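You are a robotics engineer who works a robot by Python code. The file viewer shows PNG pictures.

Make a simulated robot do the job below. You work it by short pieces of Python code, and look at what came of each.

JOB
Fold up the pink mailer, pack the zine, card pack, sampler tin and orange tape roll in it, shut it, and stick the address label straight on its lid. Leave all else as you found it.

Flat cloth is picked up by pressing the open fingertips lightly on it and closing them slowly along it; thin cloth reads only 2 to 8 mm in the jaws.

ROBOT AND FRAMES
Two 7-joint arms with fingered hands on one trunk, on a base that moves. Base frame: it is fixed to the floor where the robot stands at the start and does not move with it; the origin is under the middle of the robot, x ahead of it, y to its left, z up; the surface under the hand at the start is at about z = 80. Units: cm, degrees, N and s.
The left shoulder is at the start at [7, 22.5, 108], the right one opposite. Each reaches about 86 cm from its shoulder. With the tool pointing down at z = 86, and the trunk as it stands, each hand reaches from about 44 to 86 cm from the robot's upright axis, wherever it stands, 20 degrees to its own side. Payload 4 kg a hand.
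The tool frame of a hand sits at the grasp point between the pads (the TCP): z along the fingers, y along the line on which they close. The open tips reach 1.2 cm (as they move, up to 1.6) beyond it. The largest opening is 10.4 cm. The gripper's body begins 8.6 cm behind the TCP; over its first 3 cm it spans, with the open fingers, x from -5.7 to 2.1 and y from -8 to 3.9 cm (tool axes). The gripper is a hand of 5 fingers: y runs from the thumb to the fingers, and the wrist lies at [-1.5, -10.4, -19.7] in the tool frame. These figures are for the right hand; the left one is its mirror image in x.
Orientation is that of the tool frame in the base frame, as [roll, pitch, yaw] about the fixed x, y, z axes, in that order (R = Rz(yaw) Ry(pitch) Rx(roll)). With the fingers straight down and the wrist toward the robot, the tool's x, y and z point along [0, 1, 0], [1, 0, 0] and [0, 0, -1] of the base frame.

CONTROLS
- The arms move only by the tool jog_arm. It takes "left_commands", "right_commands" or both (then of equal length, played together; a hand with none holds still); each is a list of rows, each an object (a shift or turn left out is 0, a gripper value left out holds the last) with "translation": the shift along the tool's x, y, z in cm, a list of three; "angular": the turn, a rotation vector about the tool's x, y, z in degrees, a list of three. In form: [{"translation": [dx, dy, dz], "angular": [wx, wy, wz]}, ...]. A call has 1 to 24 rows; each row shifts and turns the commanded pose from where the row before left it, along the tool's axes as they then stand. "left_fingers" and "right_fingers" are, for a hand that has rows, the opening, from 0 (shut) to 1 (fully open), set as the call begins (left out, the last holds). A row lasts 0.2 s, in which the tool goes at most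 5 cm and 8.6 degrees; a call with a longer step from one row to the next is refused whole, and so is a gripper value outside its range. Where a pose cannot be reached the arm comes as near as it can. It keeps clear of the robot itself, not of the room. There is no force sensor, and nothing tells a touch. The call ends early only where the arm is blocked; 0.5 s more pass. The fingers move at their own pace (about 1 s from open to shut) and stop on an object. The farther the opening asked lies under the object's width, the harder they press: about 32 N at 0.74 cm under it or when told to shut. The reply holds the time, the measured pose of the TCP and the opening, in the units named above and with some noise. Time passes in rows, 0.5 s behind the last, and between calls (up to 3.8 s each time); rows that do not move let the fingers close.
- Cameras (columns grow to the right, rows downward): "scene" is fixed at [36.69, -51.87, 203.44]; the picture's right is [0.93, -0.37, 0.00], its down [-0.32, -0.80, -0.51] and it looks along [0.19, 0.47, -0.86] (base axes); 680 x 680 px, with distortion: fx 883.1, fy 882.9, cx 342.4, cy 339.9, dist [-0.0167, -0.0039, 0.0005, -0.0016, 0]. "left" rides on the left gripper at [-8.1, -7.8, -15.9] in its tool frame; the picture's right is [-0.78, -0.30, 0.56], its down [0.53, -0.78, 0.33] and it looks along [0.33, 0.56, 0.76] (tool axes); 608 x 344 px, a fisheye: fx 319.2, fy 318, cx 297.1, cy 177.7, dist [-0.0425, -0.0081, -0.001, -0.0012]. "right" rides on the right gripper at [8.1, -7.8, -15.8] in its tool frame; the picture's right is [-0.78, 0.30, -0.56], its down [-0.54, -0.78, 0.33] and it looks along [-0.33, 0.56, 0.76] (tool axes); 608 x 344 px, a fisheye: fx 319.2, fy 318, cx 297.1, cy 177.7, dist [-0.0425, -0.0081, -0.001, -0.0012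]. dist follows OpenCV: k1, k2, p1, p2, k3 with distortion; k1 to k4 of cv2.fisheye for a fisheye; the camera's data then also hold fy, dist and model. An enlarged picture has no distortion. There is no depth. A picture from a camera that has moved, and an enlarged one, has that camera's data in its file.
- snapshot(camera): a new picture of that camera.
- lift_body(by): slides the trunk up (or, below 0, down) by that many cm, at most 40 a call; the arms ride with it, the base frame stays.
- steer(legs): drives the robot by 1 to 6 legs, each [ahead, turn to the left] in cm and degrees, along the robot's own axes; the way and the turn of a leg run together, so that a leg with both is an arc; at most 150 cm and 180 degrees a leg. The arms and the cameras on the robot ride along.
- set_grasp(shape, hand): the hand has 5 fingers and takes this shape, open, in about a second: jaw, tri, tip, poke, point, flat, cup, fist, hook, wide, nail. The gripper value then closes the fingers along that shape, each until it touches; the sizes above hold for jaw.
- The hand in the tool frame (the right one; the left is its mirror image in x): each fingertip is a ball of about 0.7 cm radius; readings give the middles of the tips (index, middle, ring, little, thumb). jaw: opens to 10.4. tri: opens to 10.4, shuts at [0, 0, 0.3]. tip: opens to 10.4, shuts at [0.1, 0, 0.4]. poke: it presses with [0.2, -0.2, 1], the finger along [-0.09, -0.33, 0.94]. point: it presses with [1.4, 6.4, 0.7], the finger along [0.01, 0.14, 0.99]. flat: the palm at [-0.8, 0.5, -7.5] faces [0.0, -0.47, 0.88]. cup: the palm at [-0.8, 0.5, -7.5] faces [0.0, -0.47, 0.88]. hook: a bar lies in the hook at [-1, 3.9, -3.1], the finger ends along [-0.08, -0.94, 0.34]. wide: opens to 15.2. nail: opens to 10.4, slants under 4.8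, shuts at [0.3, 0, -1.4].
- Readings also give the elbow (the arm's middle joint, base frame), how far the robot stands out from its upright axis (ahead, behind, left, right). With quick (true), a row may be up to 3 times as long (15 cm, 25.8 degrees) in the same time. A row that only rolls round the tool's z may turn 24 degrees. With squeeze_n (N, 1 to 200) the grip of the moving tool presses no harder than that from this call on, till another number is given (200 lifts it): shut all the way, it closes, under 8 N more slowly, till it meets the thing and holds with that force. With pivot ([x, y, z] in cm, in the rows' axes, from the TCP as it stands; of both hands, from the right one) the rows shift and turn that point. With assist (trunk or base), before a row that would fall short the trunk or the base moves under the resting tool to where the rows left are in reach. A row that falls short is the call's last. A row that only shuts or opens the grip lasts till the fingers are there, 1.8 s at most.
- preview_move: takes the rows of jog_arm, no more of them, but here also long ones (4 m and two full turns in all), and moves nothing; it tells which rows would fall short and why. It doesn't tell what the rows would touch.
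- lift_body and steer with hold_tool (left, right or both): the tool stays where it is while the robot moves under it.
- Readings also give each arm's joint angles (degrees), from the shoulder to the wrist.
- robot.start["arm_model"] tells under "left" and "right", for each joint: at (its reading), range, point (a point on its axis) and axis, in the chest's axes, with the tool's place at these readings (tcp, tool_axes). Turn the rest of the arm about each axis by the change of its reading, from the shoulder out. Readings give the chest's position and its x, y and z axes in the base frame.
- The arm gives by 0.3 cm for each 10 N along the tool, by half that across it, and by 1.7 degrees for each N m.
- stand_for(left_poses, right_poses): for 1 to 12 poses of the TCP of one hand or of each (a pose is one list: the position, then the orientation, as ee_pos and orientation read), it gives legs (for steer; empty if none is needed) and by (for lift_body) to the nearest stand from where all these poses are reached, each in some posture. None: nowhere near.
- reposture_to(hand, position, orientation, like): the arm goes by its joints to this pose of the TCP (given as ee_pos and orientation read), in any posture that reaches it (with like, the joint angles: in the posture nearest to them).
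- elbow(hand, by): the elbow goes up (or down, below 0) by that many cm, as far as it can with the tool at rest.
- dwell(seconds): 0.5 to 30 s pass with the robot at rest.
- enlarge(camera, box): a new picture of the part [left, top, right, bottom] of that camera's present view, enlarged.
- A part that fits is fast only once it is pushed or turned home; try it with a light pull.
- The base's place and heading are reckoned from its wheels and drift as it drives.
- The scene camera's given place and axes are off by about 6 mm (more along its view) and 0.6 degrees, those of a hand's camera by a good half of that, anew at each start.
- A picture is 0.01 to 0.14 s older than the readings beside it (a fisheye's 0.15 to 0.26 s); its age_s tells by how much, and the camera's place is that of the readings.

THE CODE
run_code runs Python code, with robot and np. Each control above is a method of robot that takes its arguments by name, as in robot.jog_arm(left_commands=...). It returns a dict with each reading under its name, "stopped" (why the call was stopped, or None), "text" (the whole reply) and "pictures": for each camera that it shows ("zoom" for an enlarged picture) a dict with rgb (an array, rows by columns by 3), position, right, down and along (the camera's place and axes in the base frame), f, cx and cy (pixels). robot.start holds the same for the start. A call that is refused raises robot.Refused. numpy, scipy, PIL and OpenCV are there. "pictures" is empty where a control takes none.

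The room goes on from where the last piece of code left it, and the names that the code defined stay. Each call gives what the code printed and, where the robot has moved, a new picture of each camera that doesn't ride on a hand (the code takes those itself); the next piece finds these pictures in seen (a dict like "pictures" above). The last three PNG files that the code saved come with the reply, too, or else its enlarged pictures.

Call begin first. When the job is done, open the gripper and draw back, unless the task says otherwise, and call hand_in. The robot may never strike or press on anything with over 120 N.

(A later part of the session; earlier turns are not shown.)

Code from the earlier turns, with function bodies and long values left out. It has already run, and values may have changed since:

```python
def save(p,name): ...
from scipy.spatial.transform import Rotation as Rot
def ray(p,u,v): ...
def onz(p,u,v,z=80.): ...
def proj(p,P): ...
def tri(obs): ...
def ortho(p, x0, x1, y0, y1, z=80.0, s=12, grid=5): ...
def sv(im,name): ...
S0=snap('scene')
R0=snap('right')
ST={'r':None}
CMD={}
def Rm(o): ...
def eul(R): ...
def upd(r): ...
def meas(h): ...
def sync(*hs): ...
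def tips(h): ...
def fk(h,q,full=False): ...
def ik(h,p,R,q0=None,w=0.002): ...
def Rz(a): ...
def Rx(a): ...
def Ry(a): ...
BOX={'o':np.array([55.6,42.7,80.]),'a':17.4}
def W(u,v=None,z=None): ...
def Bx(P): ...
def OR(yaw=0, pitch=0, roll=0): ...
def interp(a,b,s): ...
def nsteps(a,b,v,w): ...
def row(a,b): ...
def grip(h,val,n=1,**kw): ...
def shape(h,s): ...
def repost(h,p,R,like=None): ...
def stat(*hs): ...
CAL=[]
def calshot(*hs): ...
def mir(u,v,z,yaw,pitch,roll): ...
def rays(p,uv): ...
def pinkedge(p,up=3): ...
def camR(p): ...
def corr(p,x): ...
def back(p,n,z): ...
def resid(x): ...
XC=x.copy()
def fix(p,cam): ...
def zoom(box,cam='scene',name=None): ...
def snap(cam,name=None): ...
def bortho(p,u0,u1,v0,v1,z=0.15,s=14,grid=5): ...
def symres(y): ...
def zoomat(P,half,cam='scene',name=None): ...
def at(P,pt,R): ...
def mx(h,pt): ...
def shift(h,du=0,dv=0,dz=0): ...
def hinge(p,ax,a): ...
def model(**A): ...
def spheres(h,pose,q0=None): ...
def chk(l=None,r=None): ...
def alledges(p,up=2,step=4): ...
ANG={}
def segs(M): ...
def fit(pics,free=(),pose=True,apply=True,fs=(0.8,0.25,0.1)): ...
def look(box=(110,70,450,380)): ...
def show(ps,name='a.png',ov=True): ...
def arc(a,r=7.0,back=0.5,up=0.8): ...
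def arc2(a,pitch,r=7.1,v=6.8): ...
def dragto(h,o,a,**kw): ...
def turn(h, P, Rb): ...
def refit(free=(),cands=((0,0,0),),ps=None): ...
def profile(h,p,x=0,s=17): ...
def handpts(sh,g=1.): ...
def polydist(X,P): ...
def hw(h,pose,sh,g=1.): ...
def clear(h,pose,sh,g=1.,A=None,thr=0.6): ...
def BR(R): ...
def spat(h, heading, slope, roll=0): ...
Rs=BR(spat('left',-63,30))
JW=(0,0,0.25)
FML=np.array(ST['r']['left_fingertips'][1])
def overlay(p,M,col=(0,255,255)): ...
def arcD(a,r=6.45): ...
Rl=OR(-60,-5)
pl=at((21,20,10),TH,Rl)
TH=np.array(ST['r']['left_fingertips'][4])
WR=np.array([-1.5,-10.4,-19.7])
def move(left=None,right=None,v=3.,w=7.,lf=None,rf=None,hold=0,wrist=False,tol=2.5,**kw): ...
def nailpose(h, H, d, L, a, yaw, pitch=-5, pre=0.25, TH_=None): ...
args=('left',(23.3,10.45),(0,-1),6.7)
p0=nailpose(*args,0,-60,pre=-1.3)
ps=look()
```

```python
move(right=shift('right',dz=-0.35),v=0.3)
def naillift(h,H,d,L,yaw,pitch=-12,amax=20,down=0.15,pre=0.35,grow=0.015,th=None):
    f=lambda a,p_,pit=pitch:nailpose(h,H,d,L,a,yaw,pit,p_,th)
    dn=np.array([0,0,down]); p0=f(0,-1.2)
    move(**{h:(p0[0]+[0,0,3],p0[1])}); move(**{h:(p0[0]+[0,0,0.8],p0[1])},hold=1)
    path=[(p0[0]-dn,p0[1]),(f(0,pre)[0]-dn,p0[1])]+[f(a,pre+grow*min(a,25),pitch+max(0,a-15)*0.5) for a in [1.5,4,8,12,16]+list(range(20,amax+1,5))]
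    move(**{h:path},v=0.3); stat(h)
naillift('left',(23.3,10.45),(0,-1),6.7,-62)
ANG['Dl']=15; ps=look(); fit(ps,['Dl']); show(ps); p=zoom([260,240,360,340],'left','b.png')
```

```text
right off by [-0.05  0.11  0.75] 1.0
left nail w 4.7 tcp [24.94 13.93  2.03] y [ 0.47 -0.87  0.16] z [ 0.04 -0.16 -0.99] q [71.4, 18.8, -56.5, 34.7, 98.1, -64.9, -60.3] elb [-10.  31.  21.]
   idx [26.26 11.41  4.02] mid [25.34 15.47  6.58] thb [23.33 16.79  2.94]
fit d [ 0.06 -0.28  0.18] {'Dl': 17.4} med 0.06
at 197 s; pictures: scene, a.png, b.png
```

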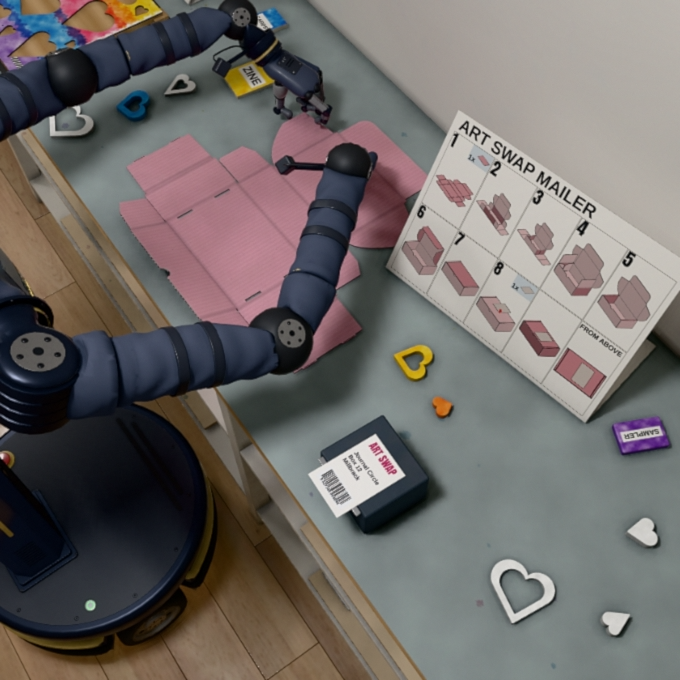

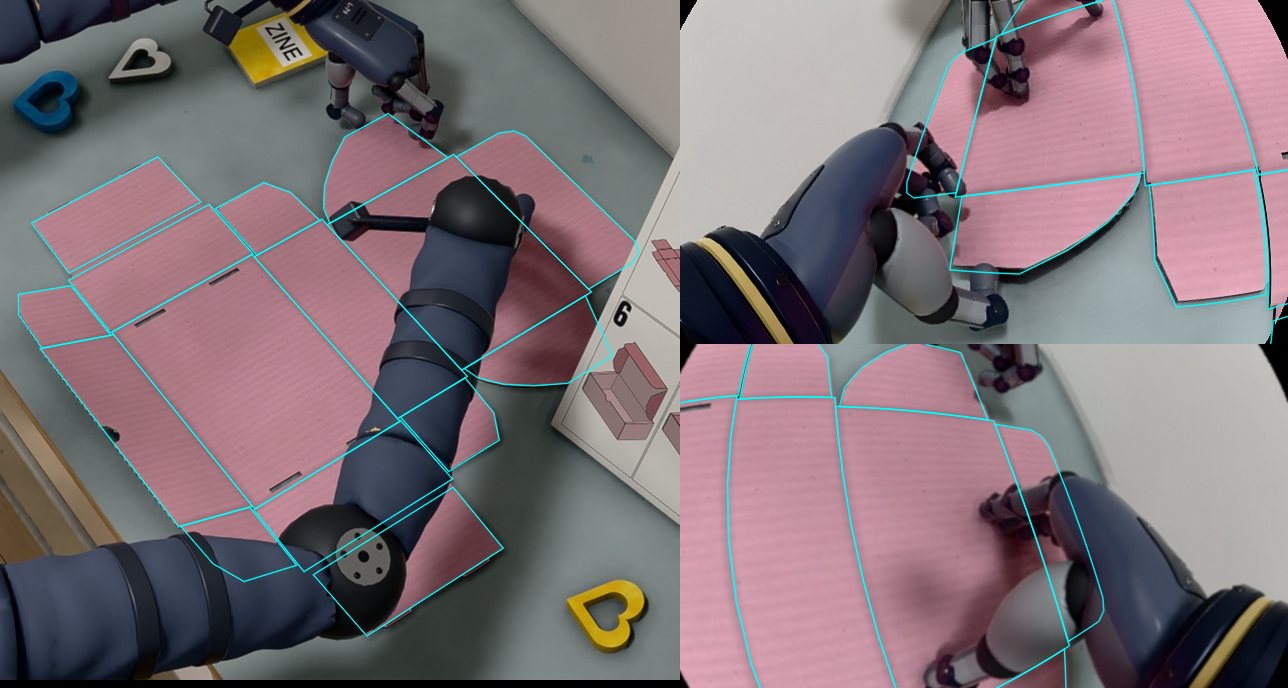

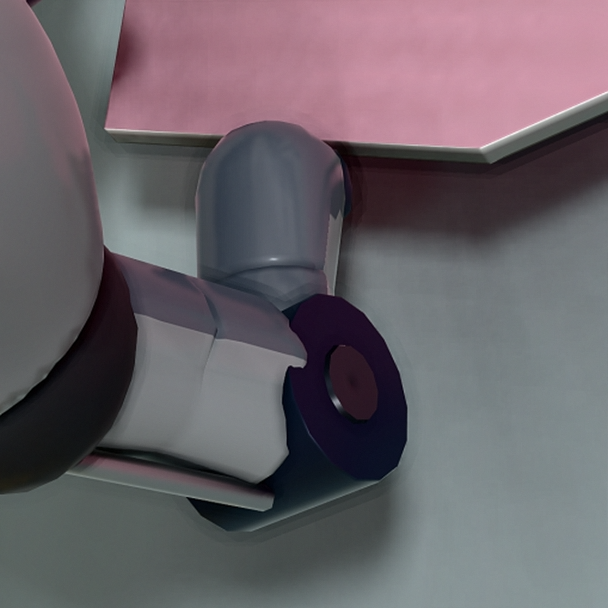

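```python
move(left=[nailpose('left',(23.3,10.45),(0,-1),6.7,a,-62,-12+(a-15)*0.6,0.5) for a in range(25,61,5)],v=0.5); stat('left')
ANG['Dl']=50; ps=look(); fit(ps,['Dl'])
move(left=[shift('left',dv=1.5,dz=0.8),shift('left',du=-2,dv=5,dz=6)],v=1,hold=1)
ANG['Dl']=30; ps=look(); fit(ps,['Dl']); show(ps)
```

```text
left nail w 4.67 tcp [25.08 11.55  4.36] y [ 0.47 -0.85 -0.22] z [ 0.04  0.27 -0.96] q [80.1, 11.9, -70.8, 38.9, 79.4, -68.5, -42.1] elb [-8. 27. 25.]
   idx [26.43  8.43  5.11] mid [25.49 11.03  9.14] thb [23.46 13.77  6.48]
fit d [-0.02 -0.09  0.27] {'Dl': 2.1} med 0.06
fit d [ 0.01  0.02 -0.08] {'Dl': 2.4} med 0.06
at 202 s; pictures: scene, a.png
```

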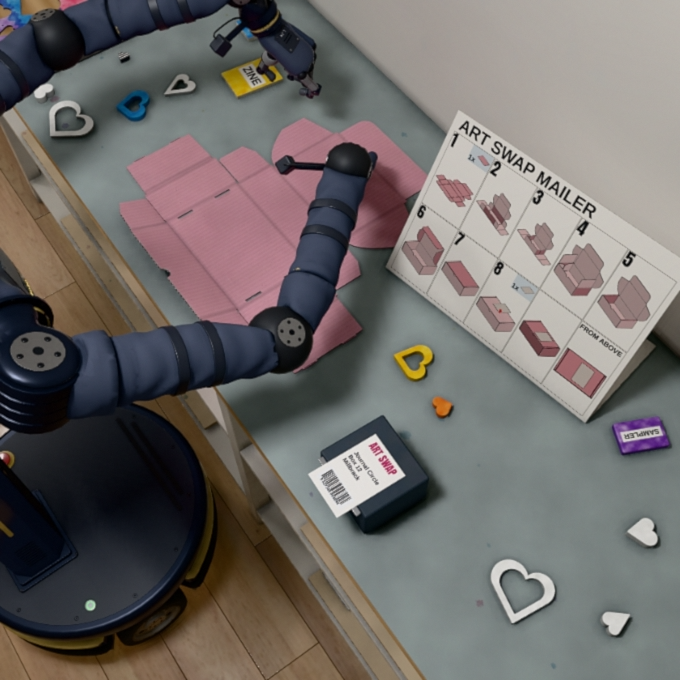

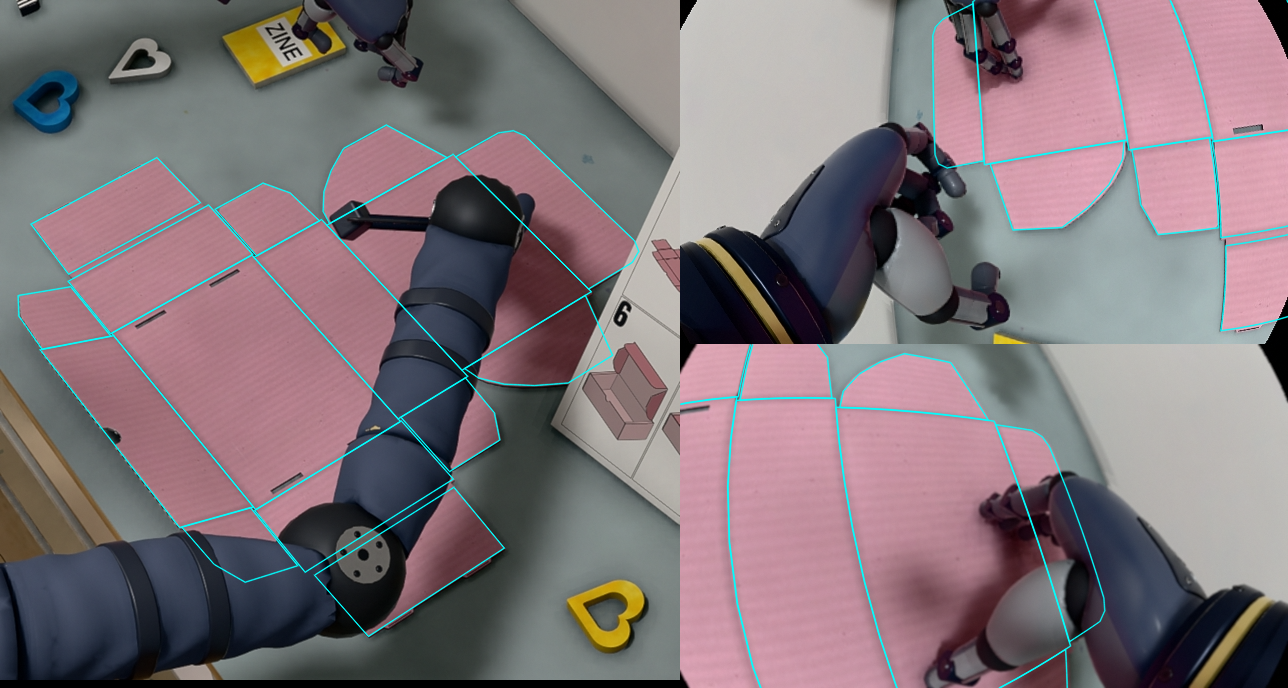

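```python
naillift('left',(23.3,10.45),(0,-1),6.7,-62,amax=60,pre=0.35,grow=0.02)
ANG['Dl']=50; ps=look(); fit(ps,['Dl']); show(ps)
```

```text
left off by [ 0.03 -0.18  0.39] 0.4
left nail w 4.65 tcp [24.91 11.3   4.43] y [ 0.47 -0.87 -0.15] z [ 0.04  0.18 -0.98] q [79.1, 13.7, -69.3, 39.9, 83.3, -67.2, -43.5] elb [-9. 28. 25.]
   idx [26.25  8.25  5.44] mid [25.34 11.19  9.23] thb [23.31 13.7   6.36]
fit d [-0.07 -0.35  0.16] {'Dl': 62.0} med 0.05
at 213 s; pictures: scene, a.png
```

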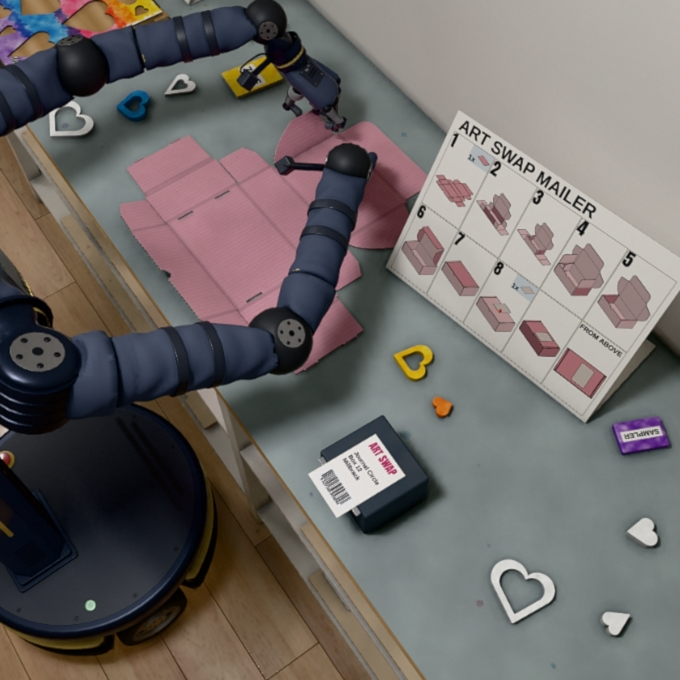

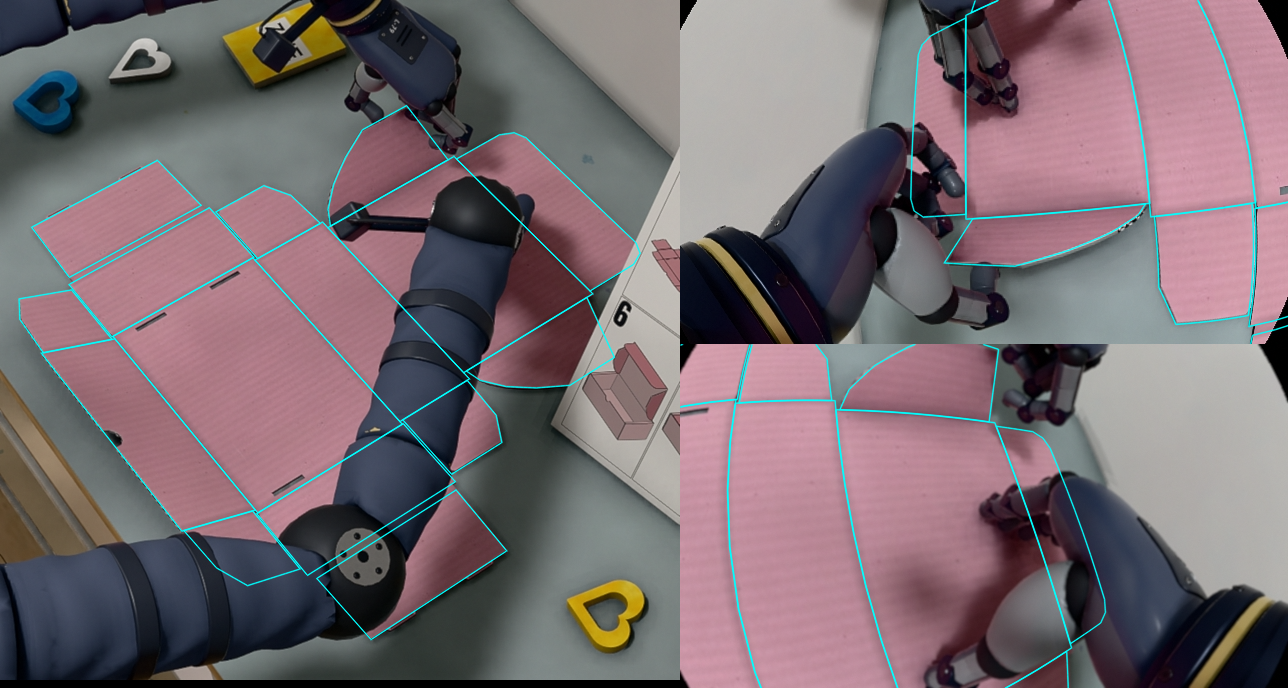

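```python
move(left=[shift('left',dv=1.5,dz=0.8),shift('left',du=-2,dv=5,dz=6)],v=1,hold=1)
ANG['Dl']=38; ps=look(); fit(ps,['Dl'])
move(right=shift('right',dz=6))
A=dict(ANG,B=116,L=12)
for tcp,yaw in [((-2.5,-4),25),((-3,-5),40),((-3,-9),60),((-3,-12),80)]:
    hR=at((*tcp,0.95),JW,OR(yaw)); print(tcp,yaw,clear('right',hR,'jaw',1,A,1.0)); chk(None,hR)
def spose(B,s,v,n,heading,slope,roll=0,co=None):
    # middle fingertip at distance s from the back crease along the wall, n in front of it; hand set in a frame turned by co
    co=B if co is None else co
    P=np.array([7.45,0,0.1])+Ry(-B)@np.array([s,v,n]); return at(P,FML,BR(Ry(-co)@spat('left',heading,slope,roll)))
FML=np.array([1.0,10.53,-1.99])
for B,s,v,n,hd,sl,co in [(0,17,19,0.9,-63,26,0),(0,17,13.3,0.9,-63,26,0),(8,17,9.5,-0.95,-63,24,8),(30,16.5,9,-0.95,-70,22,30),(60,15,9,-0.95,-78,20,55),(90,14,9,-0.95,-85,15,80),(116,14,9,-0.95,-95,10,100)]:
    pl=spose(B,s,v,n,hd,sl,0,co); print(B,clear('left',pl,'flat',1,dict(ANG,B=B,Dl=42),0.3)); q,e=ik('left',*pl,np.array([60,30,-60,60,120,-60,90])); print('   ',np.round(q),round(e,1),Bx(fk('left',q,True)[2][3]),Bx(fk('left',q,True)[2][5]))
```

```text
fit d [-0.    0.03  0.06] {'Dl': 38.1} med 0.06
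(-2.5, -4) 25 {'base:idx': 0.6, 'base:idxT': -0.1, 'base:mid': 0.7, 'base:midT': -0.2, 'base:rngT': 0.2, 'base:thbT': 0.1, 'F:thb': 0.6, 'F:thbT': -0.2, 'B:mid': 0.1, 'B:rng': -0.7, 'B:lit': -0.4, 'B:litT': 0.5, 'L:idx': 0.9, 'L:mid': 0.1, 'L:rng': -0.5, 'L:lit': -0.6, 'L:palm': -1.0, 'L:wrist': 0.1, 'T:wrist': -0.8, 'Dr:wrist': 0.9, 'table:idx': 0.8, 'table:idxT': 0.1, 'table:mid': 0.9, 'table:midT': -0.0, 'table:rngT': 0.4, 'table:thbT': 0.2}
gap 23.6 (7, 5) | L [ 83  25 -70  53  86 -73 -39] 0.0 low 15.4 | R [ 45  30 -60 125  30 -89  47] 0.0 low 4.8
(-3, -5) 40 {'base:idx': 0.6, 'base:idxT': -0.1, 'base:mid': 0.7, 'base:midT': -0.2, 'base:rngT': 0.2, 'base:thb': 1.0, 'base:thbT': 0.0, 'F:thb': 0.8, 'F:thbT': -0.1, 'B:rng': 0.0, 'B:lit': -0.2, 'B:litT': 0.8, 'L:mid': 0.6, 'L:rng': -0.2, 'L:lit': -0.7, 'L:palm': -1.0, 'L:wrist': -0.7, 'T:wrist': -0.7, 'Dr:palm': 1.0, 'Dr:wrist': -0.4, 'table:idx': 0.8, 'table:idxT': 0.1, 'table:mid': 0.9, 'table:midT': -0.0, 'table:rngT': 0.4, 'table:thbT': 0.2}
gap 24.4 (7, 5) | L [ 83  25 -70  53  86 -73 -39] 0.0 low 15.4 | R [ 47  37 -60 125  42 -77  33] 0.0 low 6.2
(-3, -9) 60 {'base:idx': 0.6, 'base:idxT': -0.1, 'base:mid': 0.7, 'base:midT': -0.2, 'base:rngT': 0.2, 'B:rng': 1.0, 'B:lit': 0.2, 'L:rng': -0.0, 'L:lit': -0.9, 'L:palm': -1.2, 'Dr:lit': 0.5, 'Dr:palm': -0.9, 'Dr:wrist': -1.5, 'Sr:thb': 1.0, 'Sr:thbT': 0.0, 'table:idx': 0.8, 'table:idxT': 0.1, 'table:mid': 0.9, 'table:midT': -0.0, 'table:rngT': 0.4, 'table:thbT': 0.2}
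gap 27.3 (7, 5) | L [ 83  25 -70  53  86 -73 -39] 0.0 low 15.4 | R [ 53  48 -63 121  64 -63   6] 0.0 low 6.2
(-3, -12) 80 {'base:idx': 0.6, 'base:idxT': -0.1, 'base:mid': 0.7, 'base:midT': -0.2, 'base:rngT': 0.2, 'L:rng': 0.5, 'L:lit': -0.7, 'L:palm': -0.9, 'Dr:rng': 0.9, 'Dr:lit': -0.6, 'Dr:palm': -1.6, 'Dr:wrist': -2.4, 'Sr:thb': 1.0, 'Sr:thbT': 0.0, 'table:idx': 0.8, 'table:idxT': 0.1, 'table:mid': 0.9, 'table:midT': -0.0, 'table:rngT': 0.4, 'table:thbT': 0.2}
gap 28.9 (7, 6) | L [ 83  25 -70  53  86 -73 -39] 0.0 low 15.4 | R [ 54  51 -62 114  85 -64 -27] 0.0 low 6.2
0 {'table:midT': 0.2}
    [ 51.  38. -43.  52. 138. -60.  90.] 0.0 [-18.55  41.77  13.99] [12.33 41.68 10.65]
0 {'Dl:midT': 0.3, 'Dl:rng': -0.1, 'Dl:rngT': -0.3, 'Dl:lit': -0.3, 'Dl:litT': -0.6, 'table:midT': 0.2}
    [ 50.  36. -45.  59. 135. -52.  93.] 0.0 [-18.3  40.6  13. ] [12.33 35.98 10.65]
8 {'L:idxT': 0.1, 'L:mid': -0.3, 'L:midT': 0.0, 'L:rng': -0.9, 'L:rngT': -0.4, 'L:lit': 0.1, 'L:litT': -0.2, 'Dl:idx': 0.3, 'Dl:idxT': 0.0, 'Dl:mid': -0.3, 'Dl:rng': -0.9, 'Dl:lit': -0.9, 'Dl:litT': -0.1}
    [ 44.  32. -40.  64. 136. -48.  84.] 0.0 [-19.27  38.96  10.31] [11.06 32.46  8.48]
30 {'L:idx': 0.1, 'L:idxT': -0.3, 'L:mid': -0.4, 'L:midT': 0.0, 'L:rng': -0.8, 'L:rngT': -0.3, 'L:lit': 0.1, 'L:litT': -0.3, 'Dl:idx': -0.1, 'Dl:idxT': -0.3, 'Dl:mid': -0.4, 'Dl:rng': -0.8, 'Dl:lit': -0.8, 'Dl:litT': -0.3}
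    [ 40.  32. -32.  68. 138. -58.  62.] 0.0 [-20.5   38.94   9.05] [10.09 33.56  9.58]
60 {'L:idx': -0.0, 'L:idxT': -0.1, 'L:mid': -0.4, 'L:midT': 0.0, 'L:rng': -0.8, 'L:rngT': -0.5, 'L:litT': 0.2, 'Dl:idx': -0.1, 'Dl:idxT': -0.1, 'Dl:mid': -0.4, 'Dl:rng': -0.8, 'Dl:lit': -0.8, 'Dl:litT': -0.6}
    [ 33.  35. -25.  79. 138. -67.  43.] 0.0 [-23.6   40.86   7.96] [ 6.66 34.89 11.65]
90 {'L:idx': 0.1, 'L:idxT': 0.1, 'L:mid': -0.2, 'L:midT': 0.0, 'L:rng': -0.8, 'L:rngT': -0.7, 'Dl:idx': 0.1, 'Dl:idxT': 0.2, 'Dl:mid': -0.2, 'Dl:rng': -0.7, 'Dl:rngT': 0.1, 'Dl:lit': -0.3, 'Dl:litT': -0.8}
    [ 27.  38. -20.  87. 136. -77.  21.] 0.0 [-26.6   42.3    7.14] [ 3.4  35.93 12.08]
116 {'L:mid': 0.0, 'L:midT': 0.0, 'L:rng': -0.7, 'L:rngT': -0.8, 'Dl:mid': 0.0, 'Dl:rng': -0.7, 'Dl:rngT': -0.3, 'Dl:litT': -0.3}
    [ 23.  45. -20.  98. 131. -79.   6.] 0.0 [-29.41  45.46   8.64] [-0.32 36.31 14.58]
at 219 s; pictures: scene, 260_zoom.png
```

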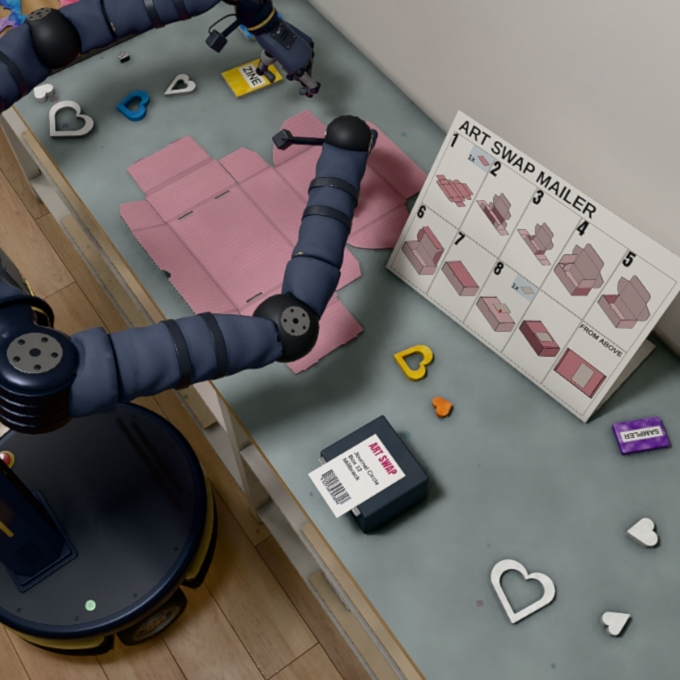

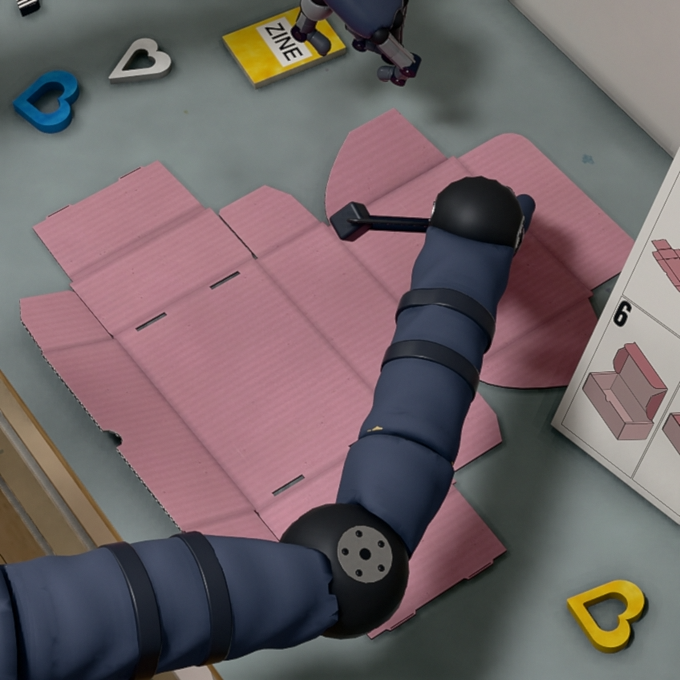

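```python
FMR=np.array([-1.05,10.4,-1.7]); Rr=OR(45,-3)
print(clear('right',at((0.5,1,0.8),FMR,Rr),'flat',1,dict(ANG,B=118,L=12),1.0))
for ro in(-15,0,15): print(ro,clear('left',spose(0,17,13.3,0.9,-63,26,ro),'flat',1,None,0.3))
move(right=(W(-2,-8,12),Rr),left=(W(18,22,18),OR(-60,-5)))
shape('right','flat'); shape('left','flat')
chk(None,at((0.5,1,0.8),FMR,Rr))
move(right=at((0.5,1,2.5),FMR,Rr),hold=1); move(right=at((0.5,1,-0.9),FMR,Rr),v=0.6,hold=1); print(Bx(tips('right')))
pl=spose(0,16,21,8,-63,26); move(left=pl,wrist=True,w=8,hold=1); stat()
```

```text
{'base:idxT': 0.6, 'base:mid': 0.6, 'base:midT': 0.1, 'base:rng': 0.8, 'base:rngT': 0.4, 'table:idxT': 0.8, 'table:mid': 0.8, 'table:midT': 0.3, 'table:rngT': 0.6}
-15 {'Dl:mid': 0.3, 'Dl:midT': 0.1, 'Dl:rng': -0.8, 'Dl:rngT': -0.7, 'Dl:lit': -0.2, 'Dl:litT': 0.2, 'table:idxT': 0.2, 'table:midT': 0.3}
0 {'Dl:midT': 0.1, 'Dl:rng': -0.3, 'Dl:rngT': -0.5, 'Dl:lit': -0.7, 'Dl:litT': -0.8, 'table:midT': 0.2}
15 {'Dl:midT': 0.1, 'Dl:rng': 0.2, 'Dl:rngT': 0.1, 'Dl:litT': 0.2, 'table:midT': 0.2, 'table:rngT': 0.1}
gap 36.7 (9, 5) | L [ 80  41 -59  69  98 -76 -36] 0.0 low 21.6 | R [ 44  44 -67 132  36 -68  35] 0.0 low 3.4
right off by [0.26 0.26 0.38] 0.3
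right off by [-0.06  0.22  0.7 ] 1.9
[[-1.69  2.2   0.94]
 [ 0.73  1.38  0.79]
 [ 1.41 -0.86  0.86]
 [ 1.3  -4.14  1.82]
 [-6.78  1.21  2.7 ]]
left flat w 9.61 tcp [22.75 24.39 18.46] y [ 0.22 -0.44 -0.87] z [ 0.4  -0.77  0.49] q [55.2, 45.9, -46.5, 61.9, 140.9, -57.2, 98.3] elb [-20.  45.  17.]
   idx [25.02 22.56  8.96] mid [23.33 20.84  8.28] thb [25.78 27.36 11.2 ]
right flat w 9.6 tcp [-7.43 -5.1  -2.35] y [0.7 0.7 0.1] z [ 0.07  0.07 -1.  ] q [43.6, 45.4, -69.7, 131.9, 32.6, -63.6, 36.6] elb [-23. -45.  12.]
   idx [-1.57  2.25  1.02] mid [0.68 1.38 0.68] thb [-6.68  1.4   2.84]
at 235 s; pictures: scene
```

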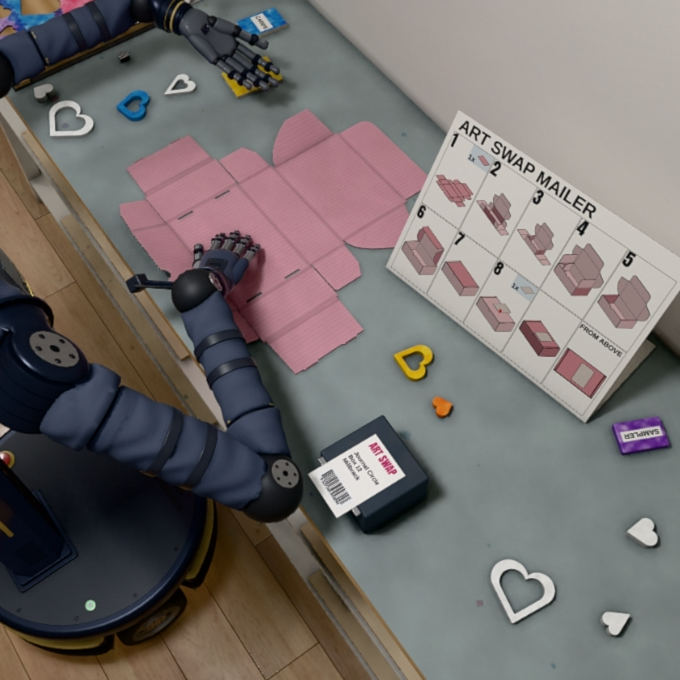

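```python
r=upd(robot.elbow(hand='right',by=14)); stat('right')
zs=zoom([290,400,440,550],name='a.png')
R0c=corr(R0,XC[6:12])
zs0=dict(zs)
# label corners in the first frame (before driving): raw scene + right camera
zr=robot.enlarge(camera='scene',box=[290,400,440,550])['pictures']['zoom']
for nm,a,b in [('near left',(82,336),(176,288)),('near right',(213,532),(235,303)),('far left',(388,154),(198,200)),('far right',(523,343),(250,220))]:
    X,e=tri([(zr,*a),(R0c,*b)]); print(nm,X,e,Bx(X))
```

```text
right flat w 9.6 tcp [-7.41 -5.08 -2.32] y [0.7 0.7 0.1] z [ 0.07  0.07 -1.  ] q [83.6, 44.1, -114.5, 131.3, 25.0, -48.2, 68.8] elb [-16. -44.  27.]
   idx [-1.55  2.27  1.05] mid [0.67 1.46 0.66] thb [-6.66  1.43  2.87]
near left [48.84 -7.25 88.41] [0.36, 0.36] [-16.23 -43.66   8.38]
near right [ 50.37 -14.56  88.44] [0.29, 0.29] [-16.58 -51.11   8.41]
far left [60.08 -4.95 87.73] [0.36, 0.36] [ -4.77 -44.25   7.7 ]
far right [ 61.5  -12.33  87.76] [0.34, 0.34] [ -5.24 -51.76   7.73]
at 237 s; pictures: scene, a.png
```

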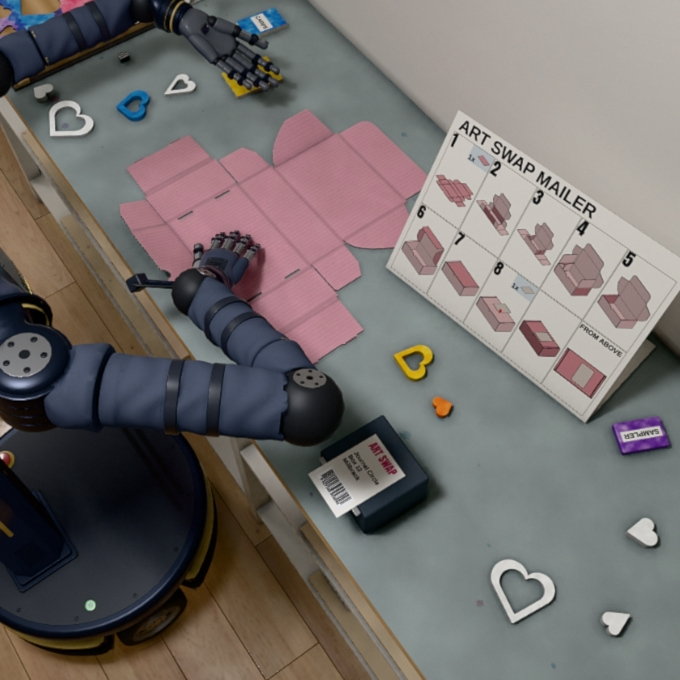

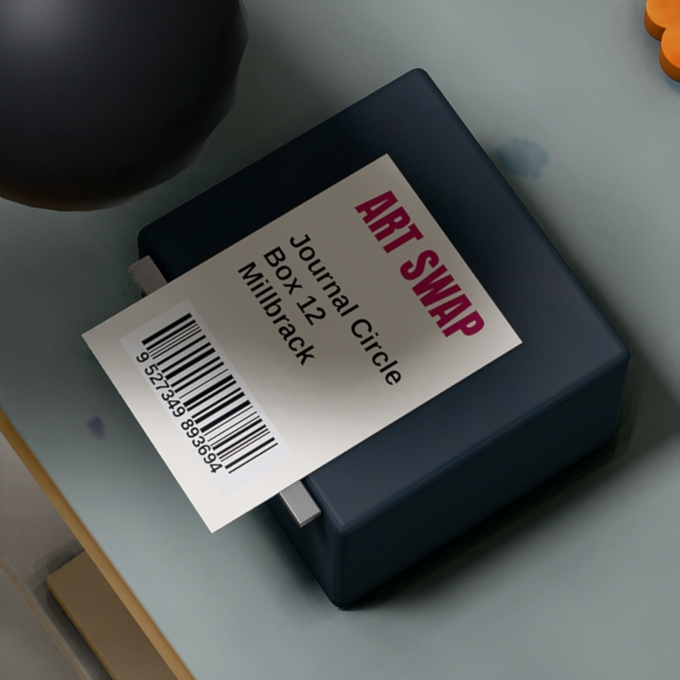

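```python
upd(robot.elbow(hand='left',by=8)); FML=np.array(ST['r']['left_fingertips'][1]); print(FML)
move(left=[spose(0,16.5,20,1.3,-63,25,13)],hold=1); print(Bx(tips('left')))
move(left=[spose(0,16.8,13.6,1.1,-63,25,13)],v=0.8,hold=1); print(Bx(tips('left')))
move(left=[spose(0,17,12.6,1.9,-63,23,13),spose(0,17,11.5,3.2,-63,20,10)],v=0.4,hold=1); stat('left')
ANG['B']=10; ps=look(); fit(ps,['B','L','Dl']); show(ps)
```

```text
[ 1.09 10.54 -2.05]
[[25.54 21.68  2.71]
 [23.87 20.2   1.59]
 [21.5  19.97  1.56]
 [18.52 21.01  2.39]
 [26.27 26.21  5.48]]
[[25.89 15.07  2.6 ]
 [24.22 13.58  1.48]
 [21.99 13.46  1.49]
 [18.87 14.41  2.29]
 [26.63 19.6   5.36]]
left flat w 9.61 tcp [22.16 15.34 13.29] y [ 0.35 -0.47 -0.81] z [ 0.25 -0.79  0.56] q [48.5, 33.9, -43.2, 58.7, 140.2, -54.4, 79.9] elb [-18.  40.  13.]
   idx [26.01 13.19  4.38] mid [24.5  11.53  3.41] thb [26.67 17.97  6.7 ]
fit d [-0.01 -0.07 -1.73] {'B': 5.2, 'L': 2.2, 'Dl': 55.6} med 0.04
at 244 s; pictures: scene, a.png
```

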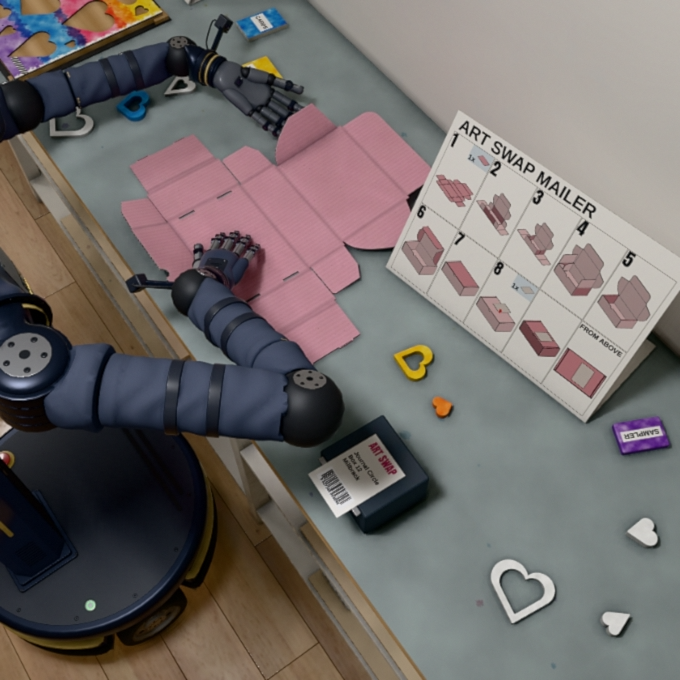

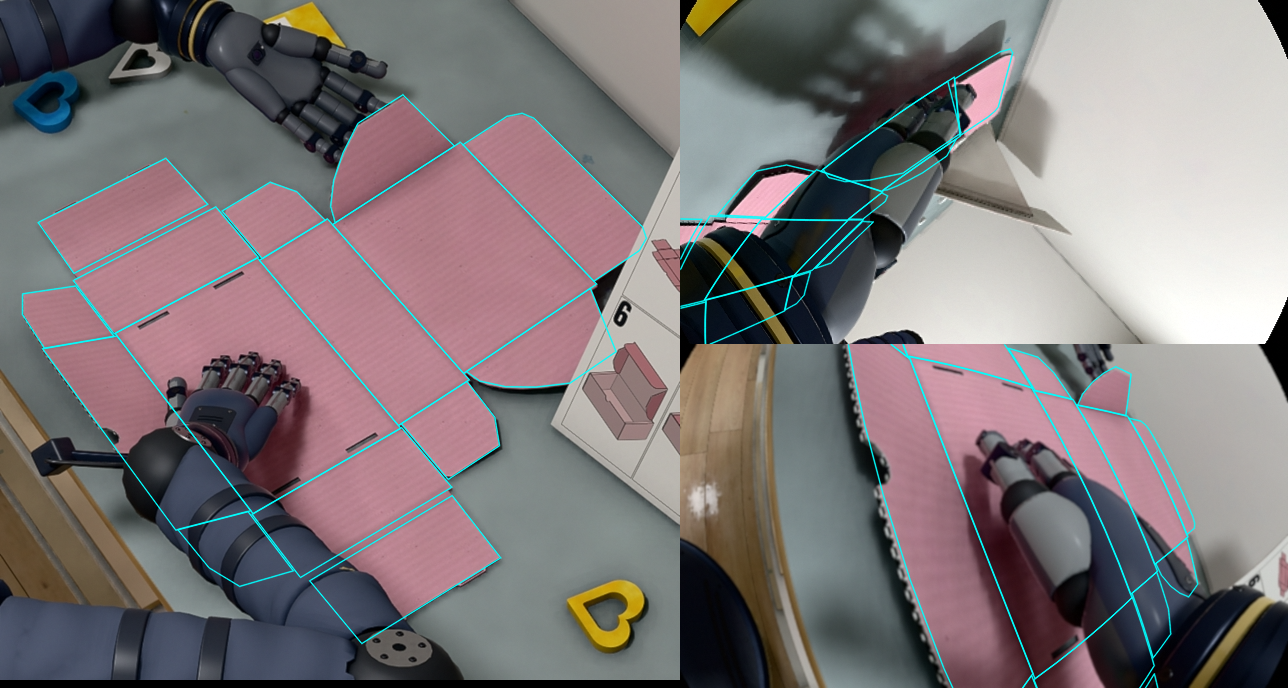

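```python
S0c=fix(S0,'scene'); C1=corr(CAL[1],XC[6:12])
cA=onz(S0c,386.5,267,80.03); cT,e=tri([(S0c,458.5,110.5),(C1,394,44)]); print(cA,cT,e,Bx(cA),Bx(cT))
E=np.linspace(Bx(cA),Bx(cT),60)
for B in (10,20,30,40,50,60,70):
    M=model(**dict(ANG,B=B,L=5)); print(B,{k:round(float(polydist(E,M[k]).min()),1) for k in('Dr','Br','T')})
```

```text
[75.67 24.63 80.03] [ 88.98  29.96 106.75] [0.06, 0.06] [ 18.34 -18.91  -0.  ] [ 32.5  -16.67  26.72]
10 {'Dr': 1.8, 'Br': 5.1, 'T': 10.7}
20 {'Dr': 1.3, 'Br': 5.7, 'T': 8.9}
30 {'Dr': 1.0, 'Br': 6.6, 'T': 7.8}
40 {'Dr': 3.6, 'Br': 7.5, 'T': 7.4}
50 {'Dr': 6.7, 'Br': 8.5, 'T': 9.2}
60 {'Dr': 9.8, 'Br': 9.5, 'T': 12.6}
70 {'Dr': 11.9, 'Br': 10.3, 'T': 15.9}
at 244 s; pictures: none, as the robot has not moved
```

```python
cur=Bx(tips('left')[1]); print(Ry(7)@(cur-[7.45,0,0.1]))
move(left=[spose(B,17,v,1.2,-63,21,10) for B,v in((9,12.4),(14,12.5),(20,12.5))],v=0.5,hold=1); stat('left')
ANG['B']=16; ps=look(); fit(ps,['B','L','Dl']); show(ps)
E=np.linspace(Bx(cA),Bx(cT),60); print([round(float(polydist(E,model(**dict(ANG,B=B))['Dr']).min()),1) for B in (20,25,30,35)])
```

```text
[16.98 12.33  1.25]
left flat w 9.61 tcp [17.75 16.14 15.75] y [ 0.61 -0.45 -0.65] z [ 0.05 -0.8   0.6 ] q [41.8, 34.2, -34.3, 65.2, 141.3, -56.8, 60.9] elb [-22.  40.  10.]
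   idx [24.4  14.15  8.63] mid [23.32 12.5   7.18] thb [24.2  18.9  11.11]
fit d [-0.02 -0.02 -0.26] {'B': 16.0, 'L': 4.9, 'Dl': 49.6} med 0.04
[1.1, 1.0, 0.9, 2.1]
at 247 s; pictures: scene, a.png
```

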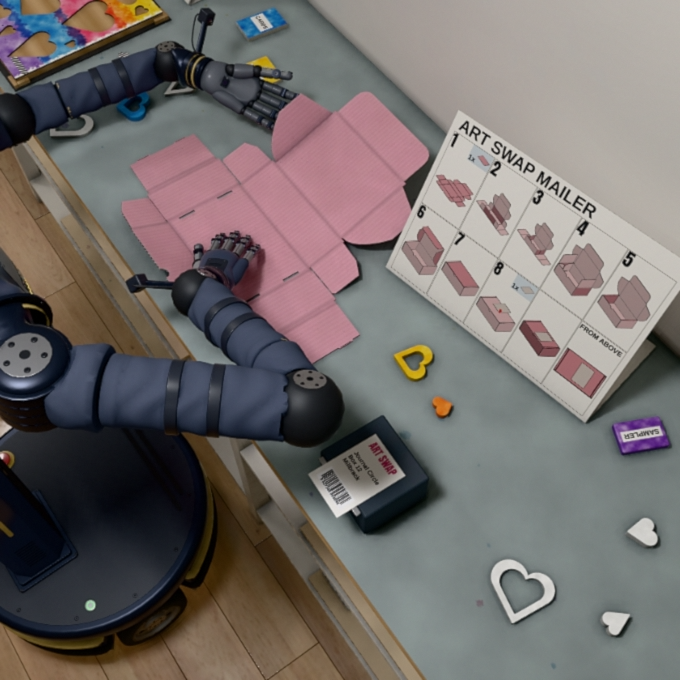

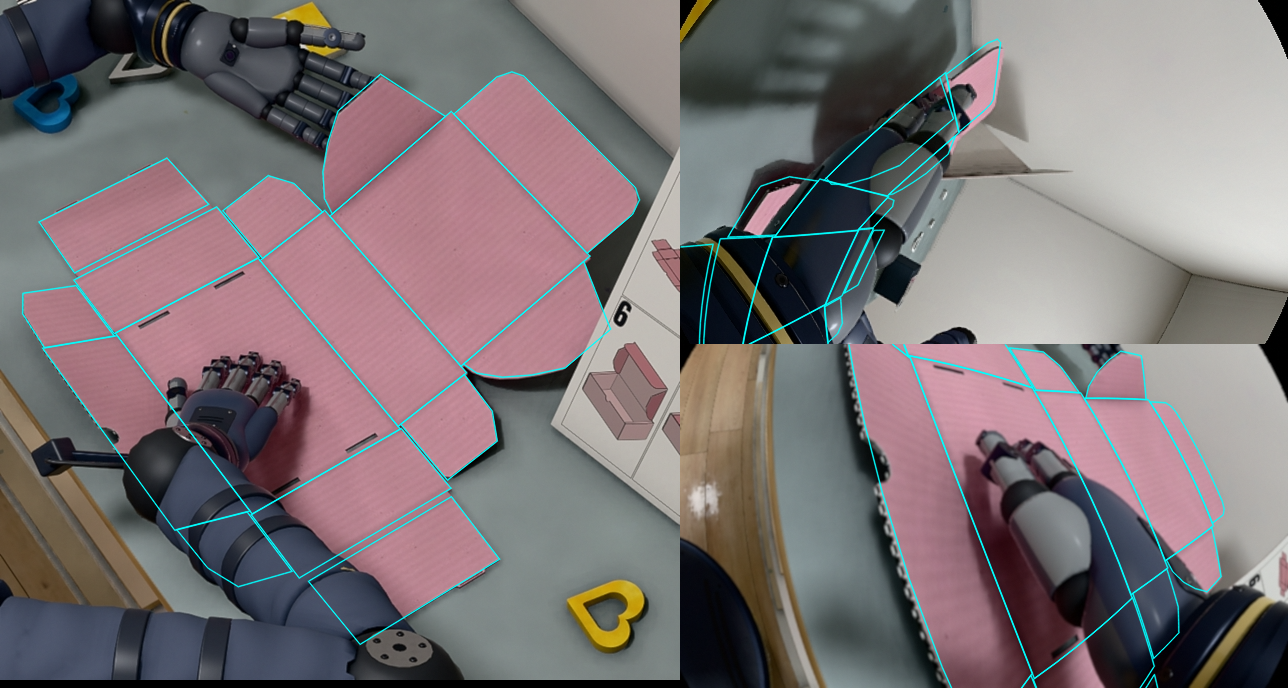

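```python
upd(robot.elbow(hand='left',by=10)); stat('left')
move(left=[spose(B,17,12.4,1.1,hd,sl,10) for B,hd,sl in((30,-66,19),(40,-69,17),(50,-72,15),(60,-75,13))],v=0.8,hold=1); stat('left')
ANG['B']=55; ps=look((110,20,450,360)); fit(ps,['B','L','Dl']); show(ps)
```

```text
left flat w 9.61 tcp [17.7  16.22 15.77] y [ 0.61 -0.45 -0.65] z [ 0.05 -0.8   0.6 ] q [49.0, 40.2, -52.1, 65.3, 160.0, -52.5, 51.6] elb [-21.  42.  14.]
   idx [24.38 14.25  8.68] mid [23.32 12.59  7.23] thb [24.15 19.   11.14]
left flat w 9.61 tcp [ 6.08 17.59 18.81] y [ 0.77 -0.62 -0.13] z [-0.54 -0.75  0.38] q [37.9, 32.0, -21.8, 66.8, 141.1, -83.8, 25.5] elb [-23.  39.   9.]
   idx [15.16 13.67 17.79] mid [14.52 12.18 15.82] thb [14.36 18.47 20.02]
fit d [ 0.01 -0.01 -0.01] {'B': 4.6, 'L': 56.3, 'Dl': 87.1} med 0.07
at 252 s; pictures: scene, a.png
```

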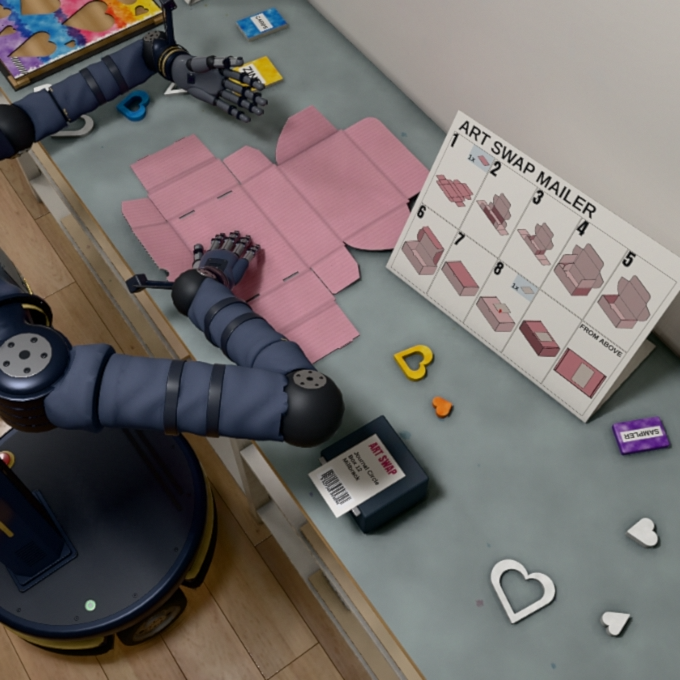

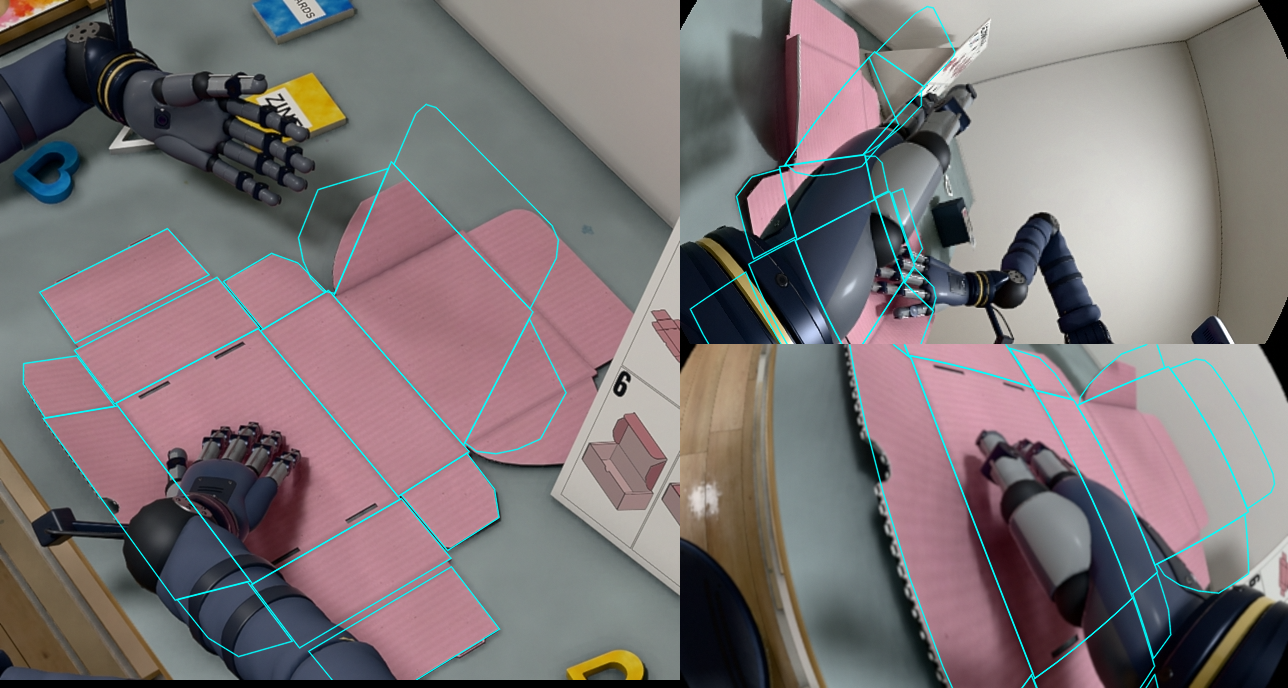

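```python
ANG.update(B=4,L=0,Dl=55); fit(ps,['B','L','Dl'])
def flapframe(A,n='l'):
    s=1 if n=='l' else -1
    return hinge([7.45,0,0.1],[0,-1,0],A.get('B',0))@hinge([14.95,0,0.1],[0,-1,0],A.get('L',0))@hinge([0,s*10.45,0.1],[s,0,0],A.get('D'+n,0))
def onpanel(T,P,Rb,pt=(0,0,0)):
    return at((T@np.r_[P,1])[:3],pt,BR(T[:3,:3]@Rb))
PT=np.array([0.2,0,0.25])
def pinchD(A,lean=25,u=23.8,v=14.3):
    y=np.array([0,0,-1.]); z=Rz(lean)@np.array([0,-1.,0]); return onpanel(flapframe(A),(u,v,0.1),np.array([np.cross(y,z),y,z]).T,PT)
for B,D in [(ANG['B'],ANG['Dl']),(20,50),(40,35),(60,10),(60,-25),(90,-10),(115,-10)]:
    A=dict(ANG,B=B,Dl=D); pl=pinchD(A); q,e=ik('left',*pl,np.array([60,30,-60,60,120,-60,90])); f=fk('left',q,True)[2]
    print(round(B),round(D),np.round(q),round(e,1),Bx(f[3]),Bx(f[5]),clear('left',pl,'jaw',0.3,A,0.5)); chk(pl)
```

```text
fit d [ 0.   -0.01 -0.04] {'B': 4.3, 'L': -5.2, 'Dl': 42.8} med 0.05
4 43 [ 77.  27. -80.  64.  73. -69. 143.] 0.0 [-11.97  35.33  24.01] [14.49 19.08 22.87] {'table:mid': -0.0, 'table:midT': 0.4, 'table:rng': -0.2, 'table:rngT': 0.1, 'table:litT': 0.5}
gap 27.0 (13, 5) | L [ 62  20 -49  64  50 -83 135] 0.0 low 4.7 | R [  84   43 -116  130   28  -48   67] 0.0 low 1.7
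20 50 [ 70.  31. -69.  86.  46. -75. 155.] 0.0 [-14.15  37.82  21.  ] [ 7.84 16.21 24.8 ] {}
gap 23.5 (14, 5) | L [ 51  18 -37  86  26 -88 137] 0.0 low 6.8 | R [  84   43 -116  130   28  -48   67] 0.0 low 1.7
40 35 [ 42.  36. -40. 103.  32. -60. 147.] 0.0 [-22.17  40.23  11.05] [ 0.67 22.   21.58] {}
gap 22.7 (13, 5) | L [ 29   8  -8 103  20 -74 116] 0.0 low -2.2 | R [  84   43 -116  130   28  -48   67] 0.0 low 1.7
60 10 [ 31.  44. -36.  99.  76. -19. 104.] 0.0 [-28.05  43.86  10.04] [-0.68 29.71 14.03] {}
gap 26.7 (4, 5) | L [ 20  16  -3  99  66 -49  86] 0.0 low -3.8 | R [  84   43 -116  130   28  -48   67] 0.0 low 1.7
60 -25 [ 41.  26. -29.  56. 138. -63.  43.] 0.0 [-20.5   35.65   8.95] [10.42 34.26  6.21] {}
gap 29.8 (6, 5) | L [ 41  26 -28  56 137 -63  44] 0.0 low 1.8 | R [  84   43 -116  130   28  -48   67] 0.0 low 1.7
90 -10 [ 19.  24.  -8.  86. 128. -52.  23.] 0.0 [-29.78  34.89   2.45] [ 0.84 33.34  7.43] {}
gap 26.7 (9, 5) | L [ 20  28 -13  86 134 -50  20] 0.0 low -1.6 | R [  84   43 -116  130   28  -48   67] 0.0 low 1.7
115 -10 [ 13.  16.   1.  87. 132. -69.  -3.] 0.0 [-32.35  30.94  -0.01] [-1.63 33.34  3.95] {'table:wrist': -0.4}
gap 24.2 (9, 5) | L [ 13  20  -3  87 137 -66  -6] 0.0 low -4.4 | R [  84   43 -116  130   28  -48   67] 0.0 low 1.7
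at 252 s; pictures: none, as the robot has not moved
```

```python
upd(robot.lift_body(by=8,hold_tool='both')); stat()
def pinchD(A,lean=15,u=23.9,v=15.0,back=0,tilt=0):
    y=np.array([0,0,-1.]); z=np.array([0,-1.,0]); Rb=Rz(lean)@Rx(tilt)@np.array([np.cross(y,z),y,z]).T
    return onpanel(flapframe(A),(u,v,0.1),Rb,PT+[0,0,back])
for lean in(15,25):
  for tilt in(0,8):
    pl=pinchD(ANG,lean,tilt=tilt); print(lean,tilt,clear('left',pl,'tri',0.25,ANG,0.6),Bx(pl[0]),ik('left',*pl,np.array([60,30,-60,60,120,-60,90])))
```

```text
left flat w 9.61 tcp [ 6.04 17.65 18.78] y [ 0.77 -0.62 -0.13] z [-0.54 -0.75  0.38] q [36.8, 28.1, -23.7, 54.2, 139.4, -90.4, 14.7] elb [-22.  37.  16.]
   idx [15.12 13.74 17.75] mid [14.98 12.3  15.71] thb [14.31 18.54 19.98]
right flat w 9.6 tcp [-6.99 -5.33 -2.29] y [0.68 0.73 0.1 ] z [ 0.07  0.07 -1.  ] q [71.5, 41.9, -115.6, 122.5, 11.6, -44.2, 71.8] elb [-15. -44.  29.]
   idx [-1.39  2.2   1.11] mid [0.86 1.45 0.76] thb [-6.47  1.17  2.92]
15 0 {'Dl:rng': 0.1, 'Dl:lit': 0.4} [24.05 14.01  3.82] (array([ 75.08,  19.51, -85.66,  45.41,  84.53, -65.84, 123.3 ]), np.float64(0.0007427534766222241))
15 8 {'Dl:rng': -0.0, 'Dl:lit': 0.4} [24.06 13.98  3.85] (array([ 77.39,  15.85, -89.43,  43.54,  80.34, -70.06, 128.05]), np.float64(0.0007801172036751211))
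25 0 {'Dl:rng': -0.2, 'Dl:lit': -0.1, 'table:mid': 0.6} [24.   14.02  3.83] (array([ 71.14,  24.75, -81.7 ,  58.85,  70.86, -61.61, 140.5 ]), np.float64(0.001398469946155318))
25 8 {'Dl:rng': -0.3, 'Dl:lit': -0.1} [24.   13.99  3.86] (array([ 74.21,  20.85, -85.78,  56.3 ,  68.13, -67.47, 144.95]), np.float64(0.0013278206152320796))
at 254 s; pictures: scene
```

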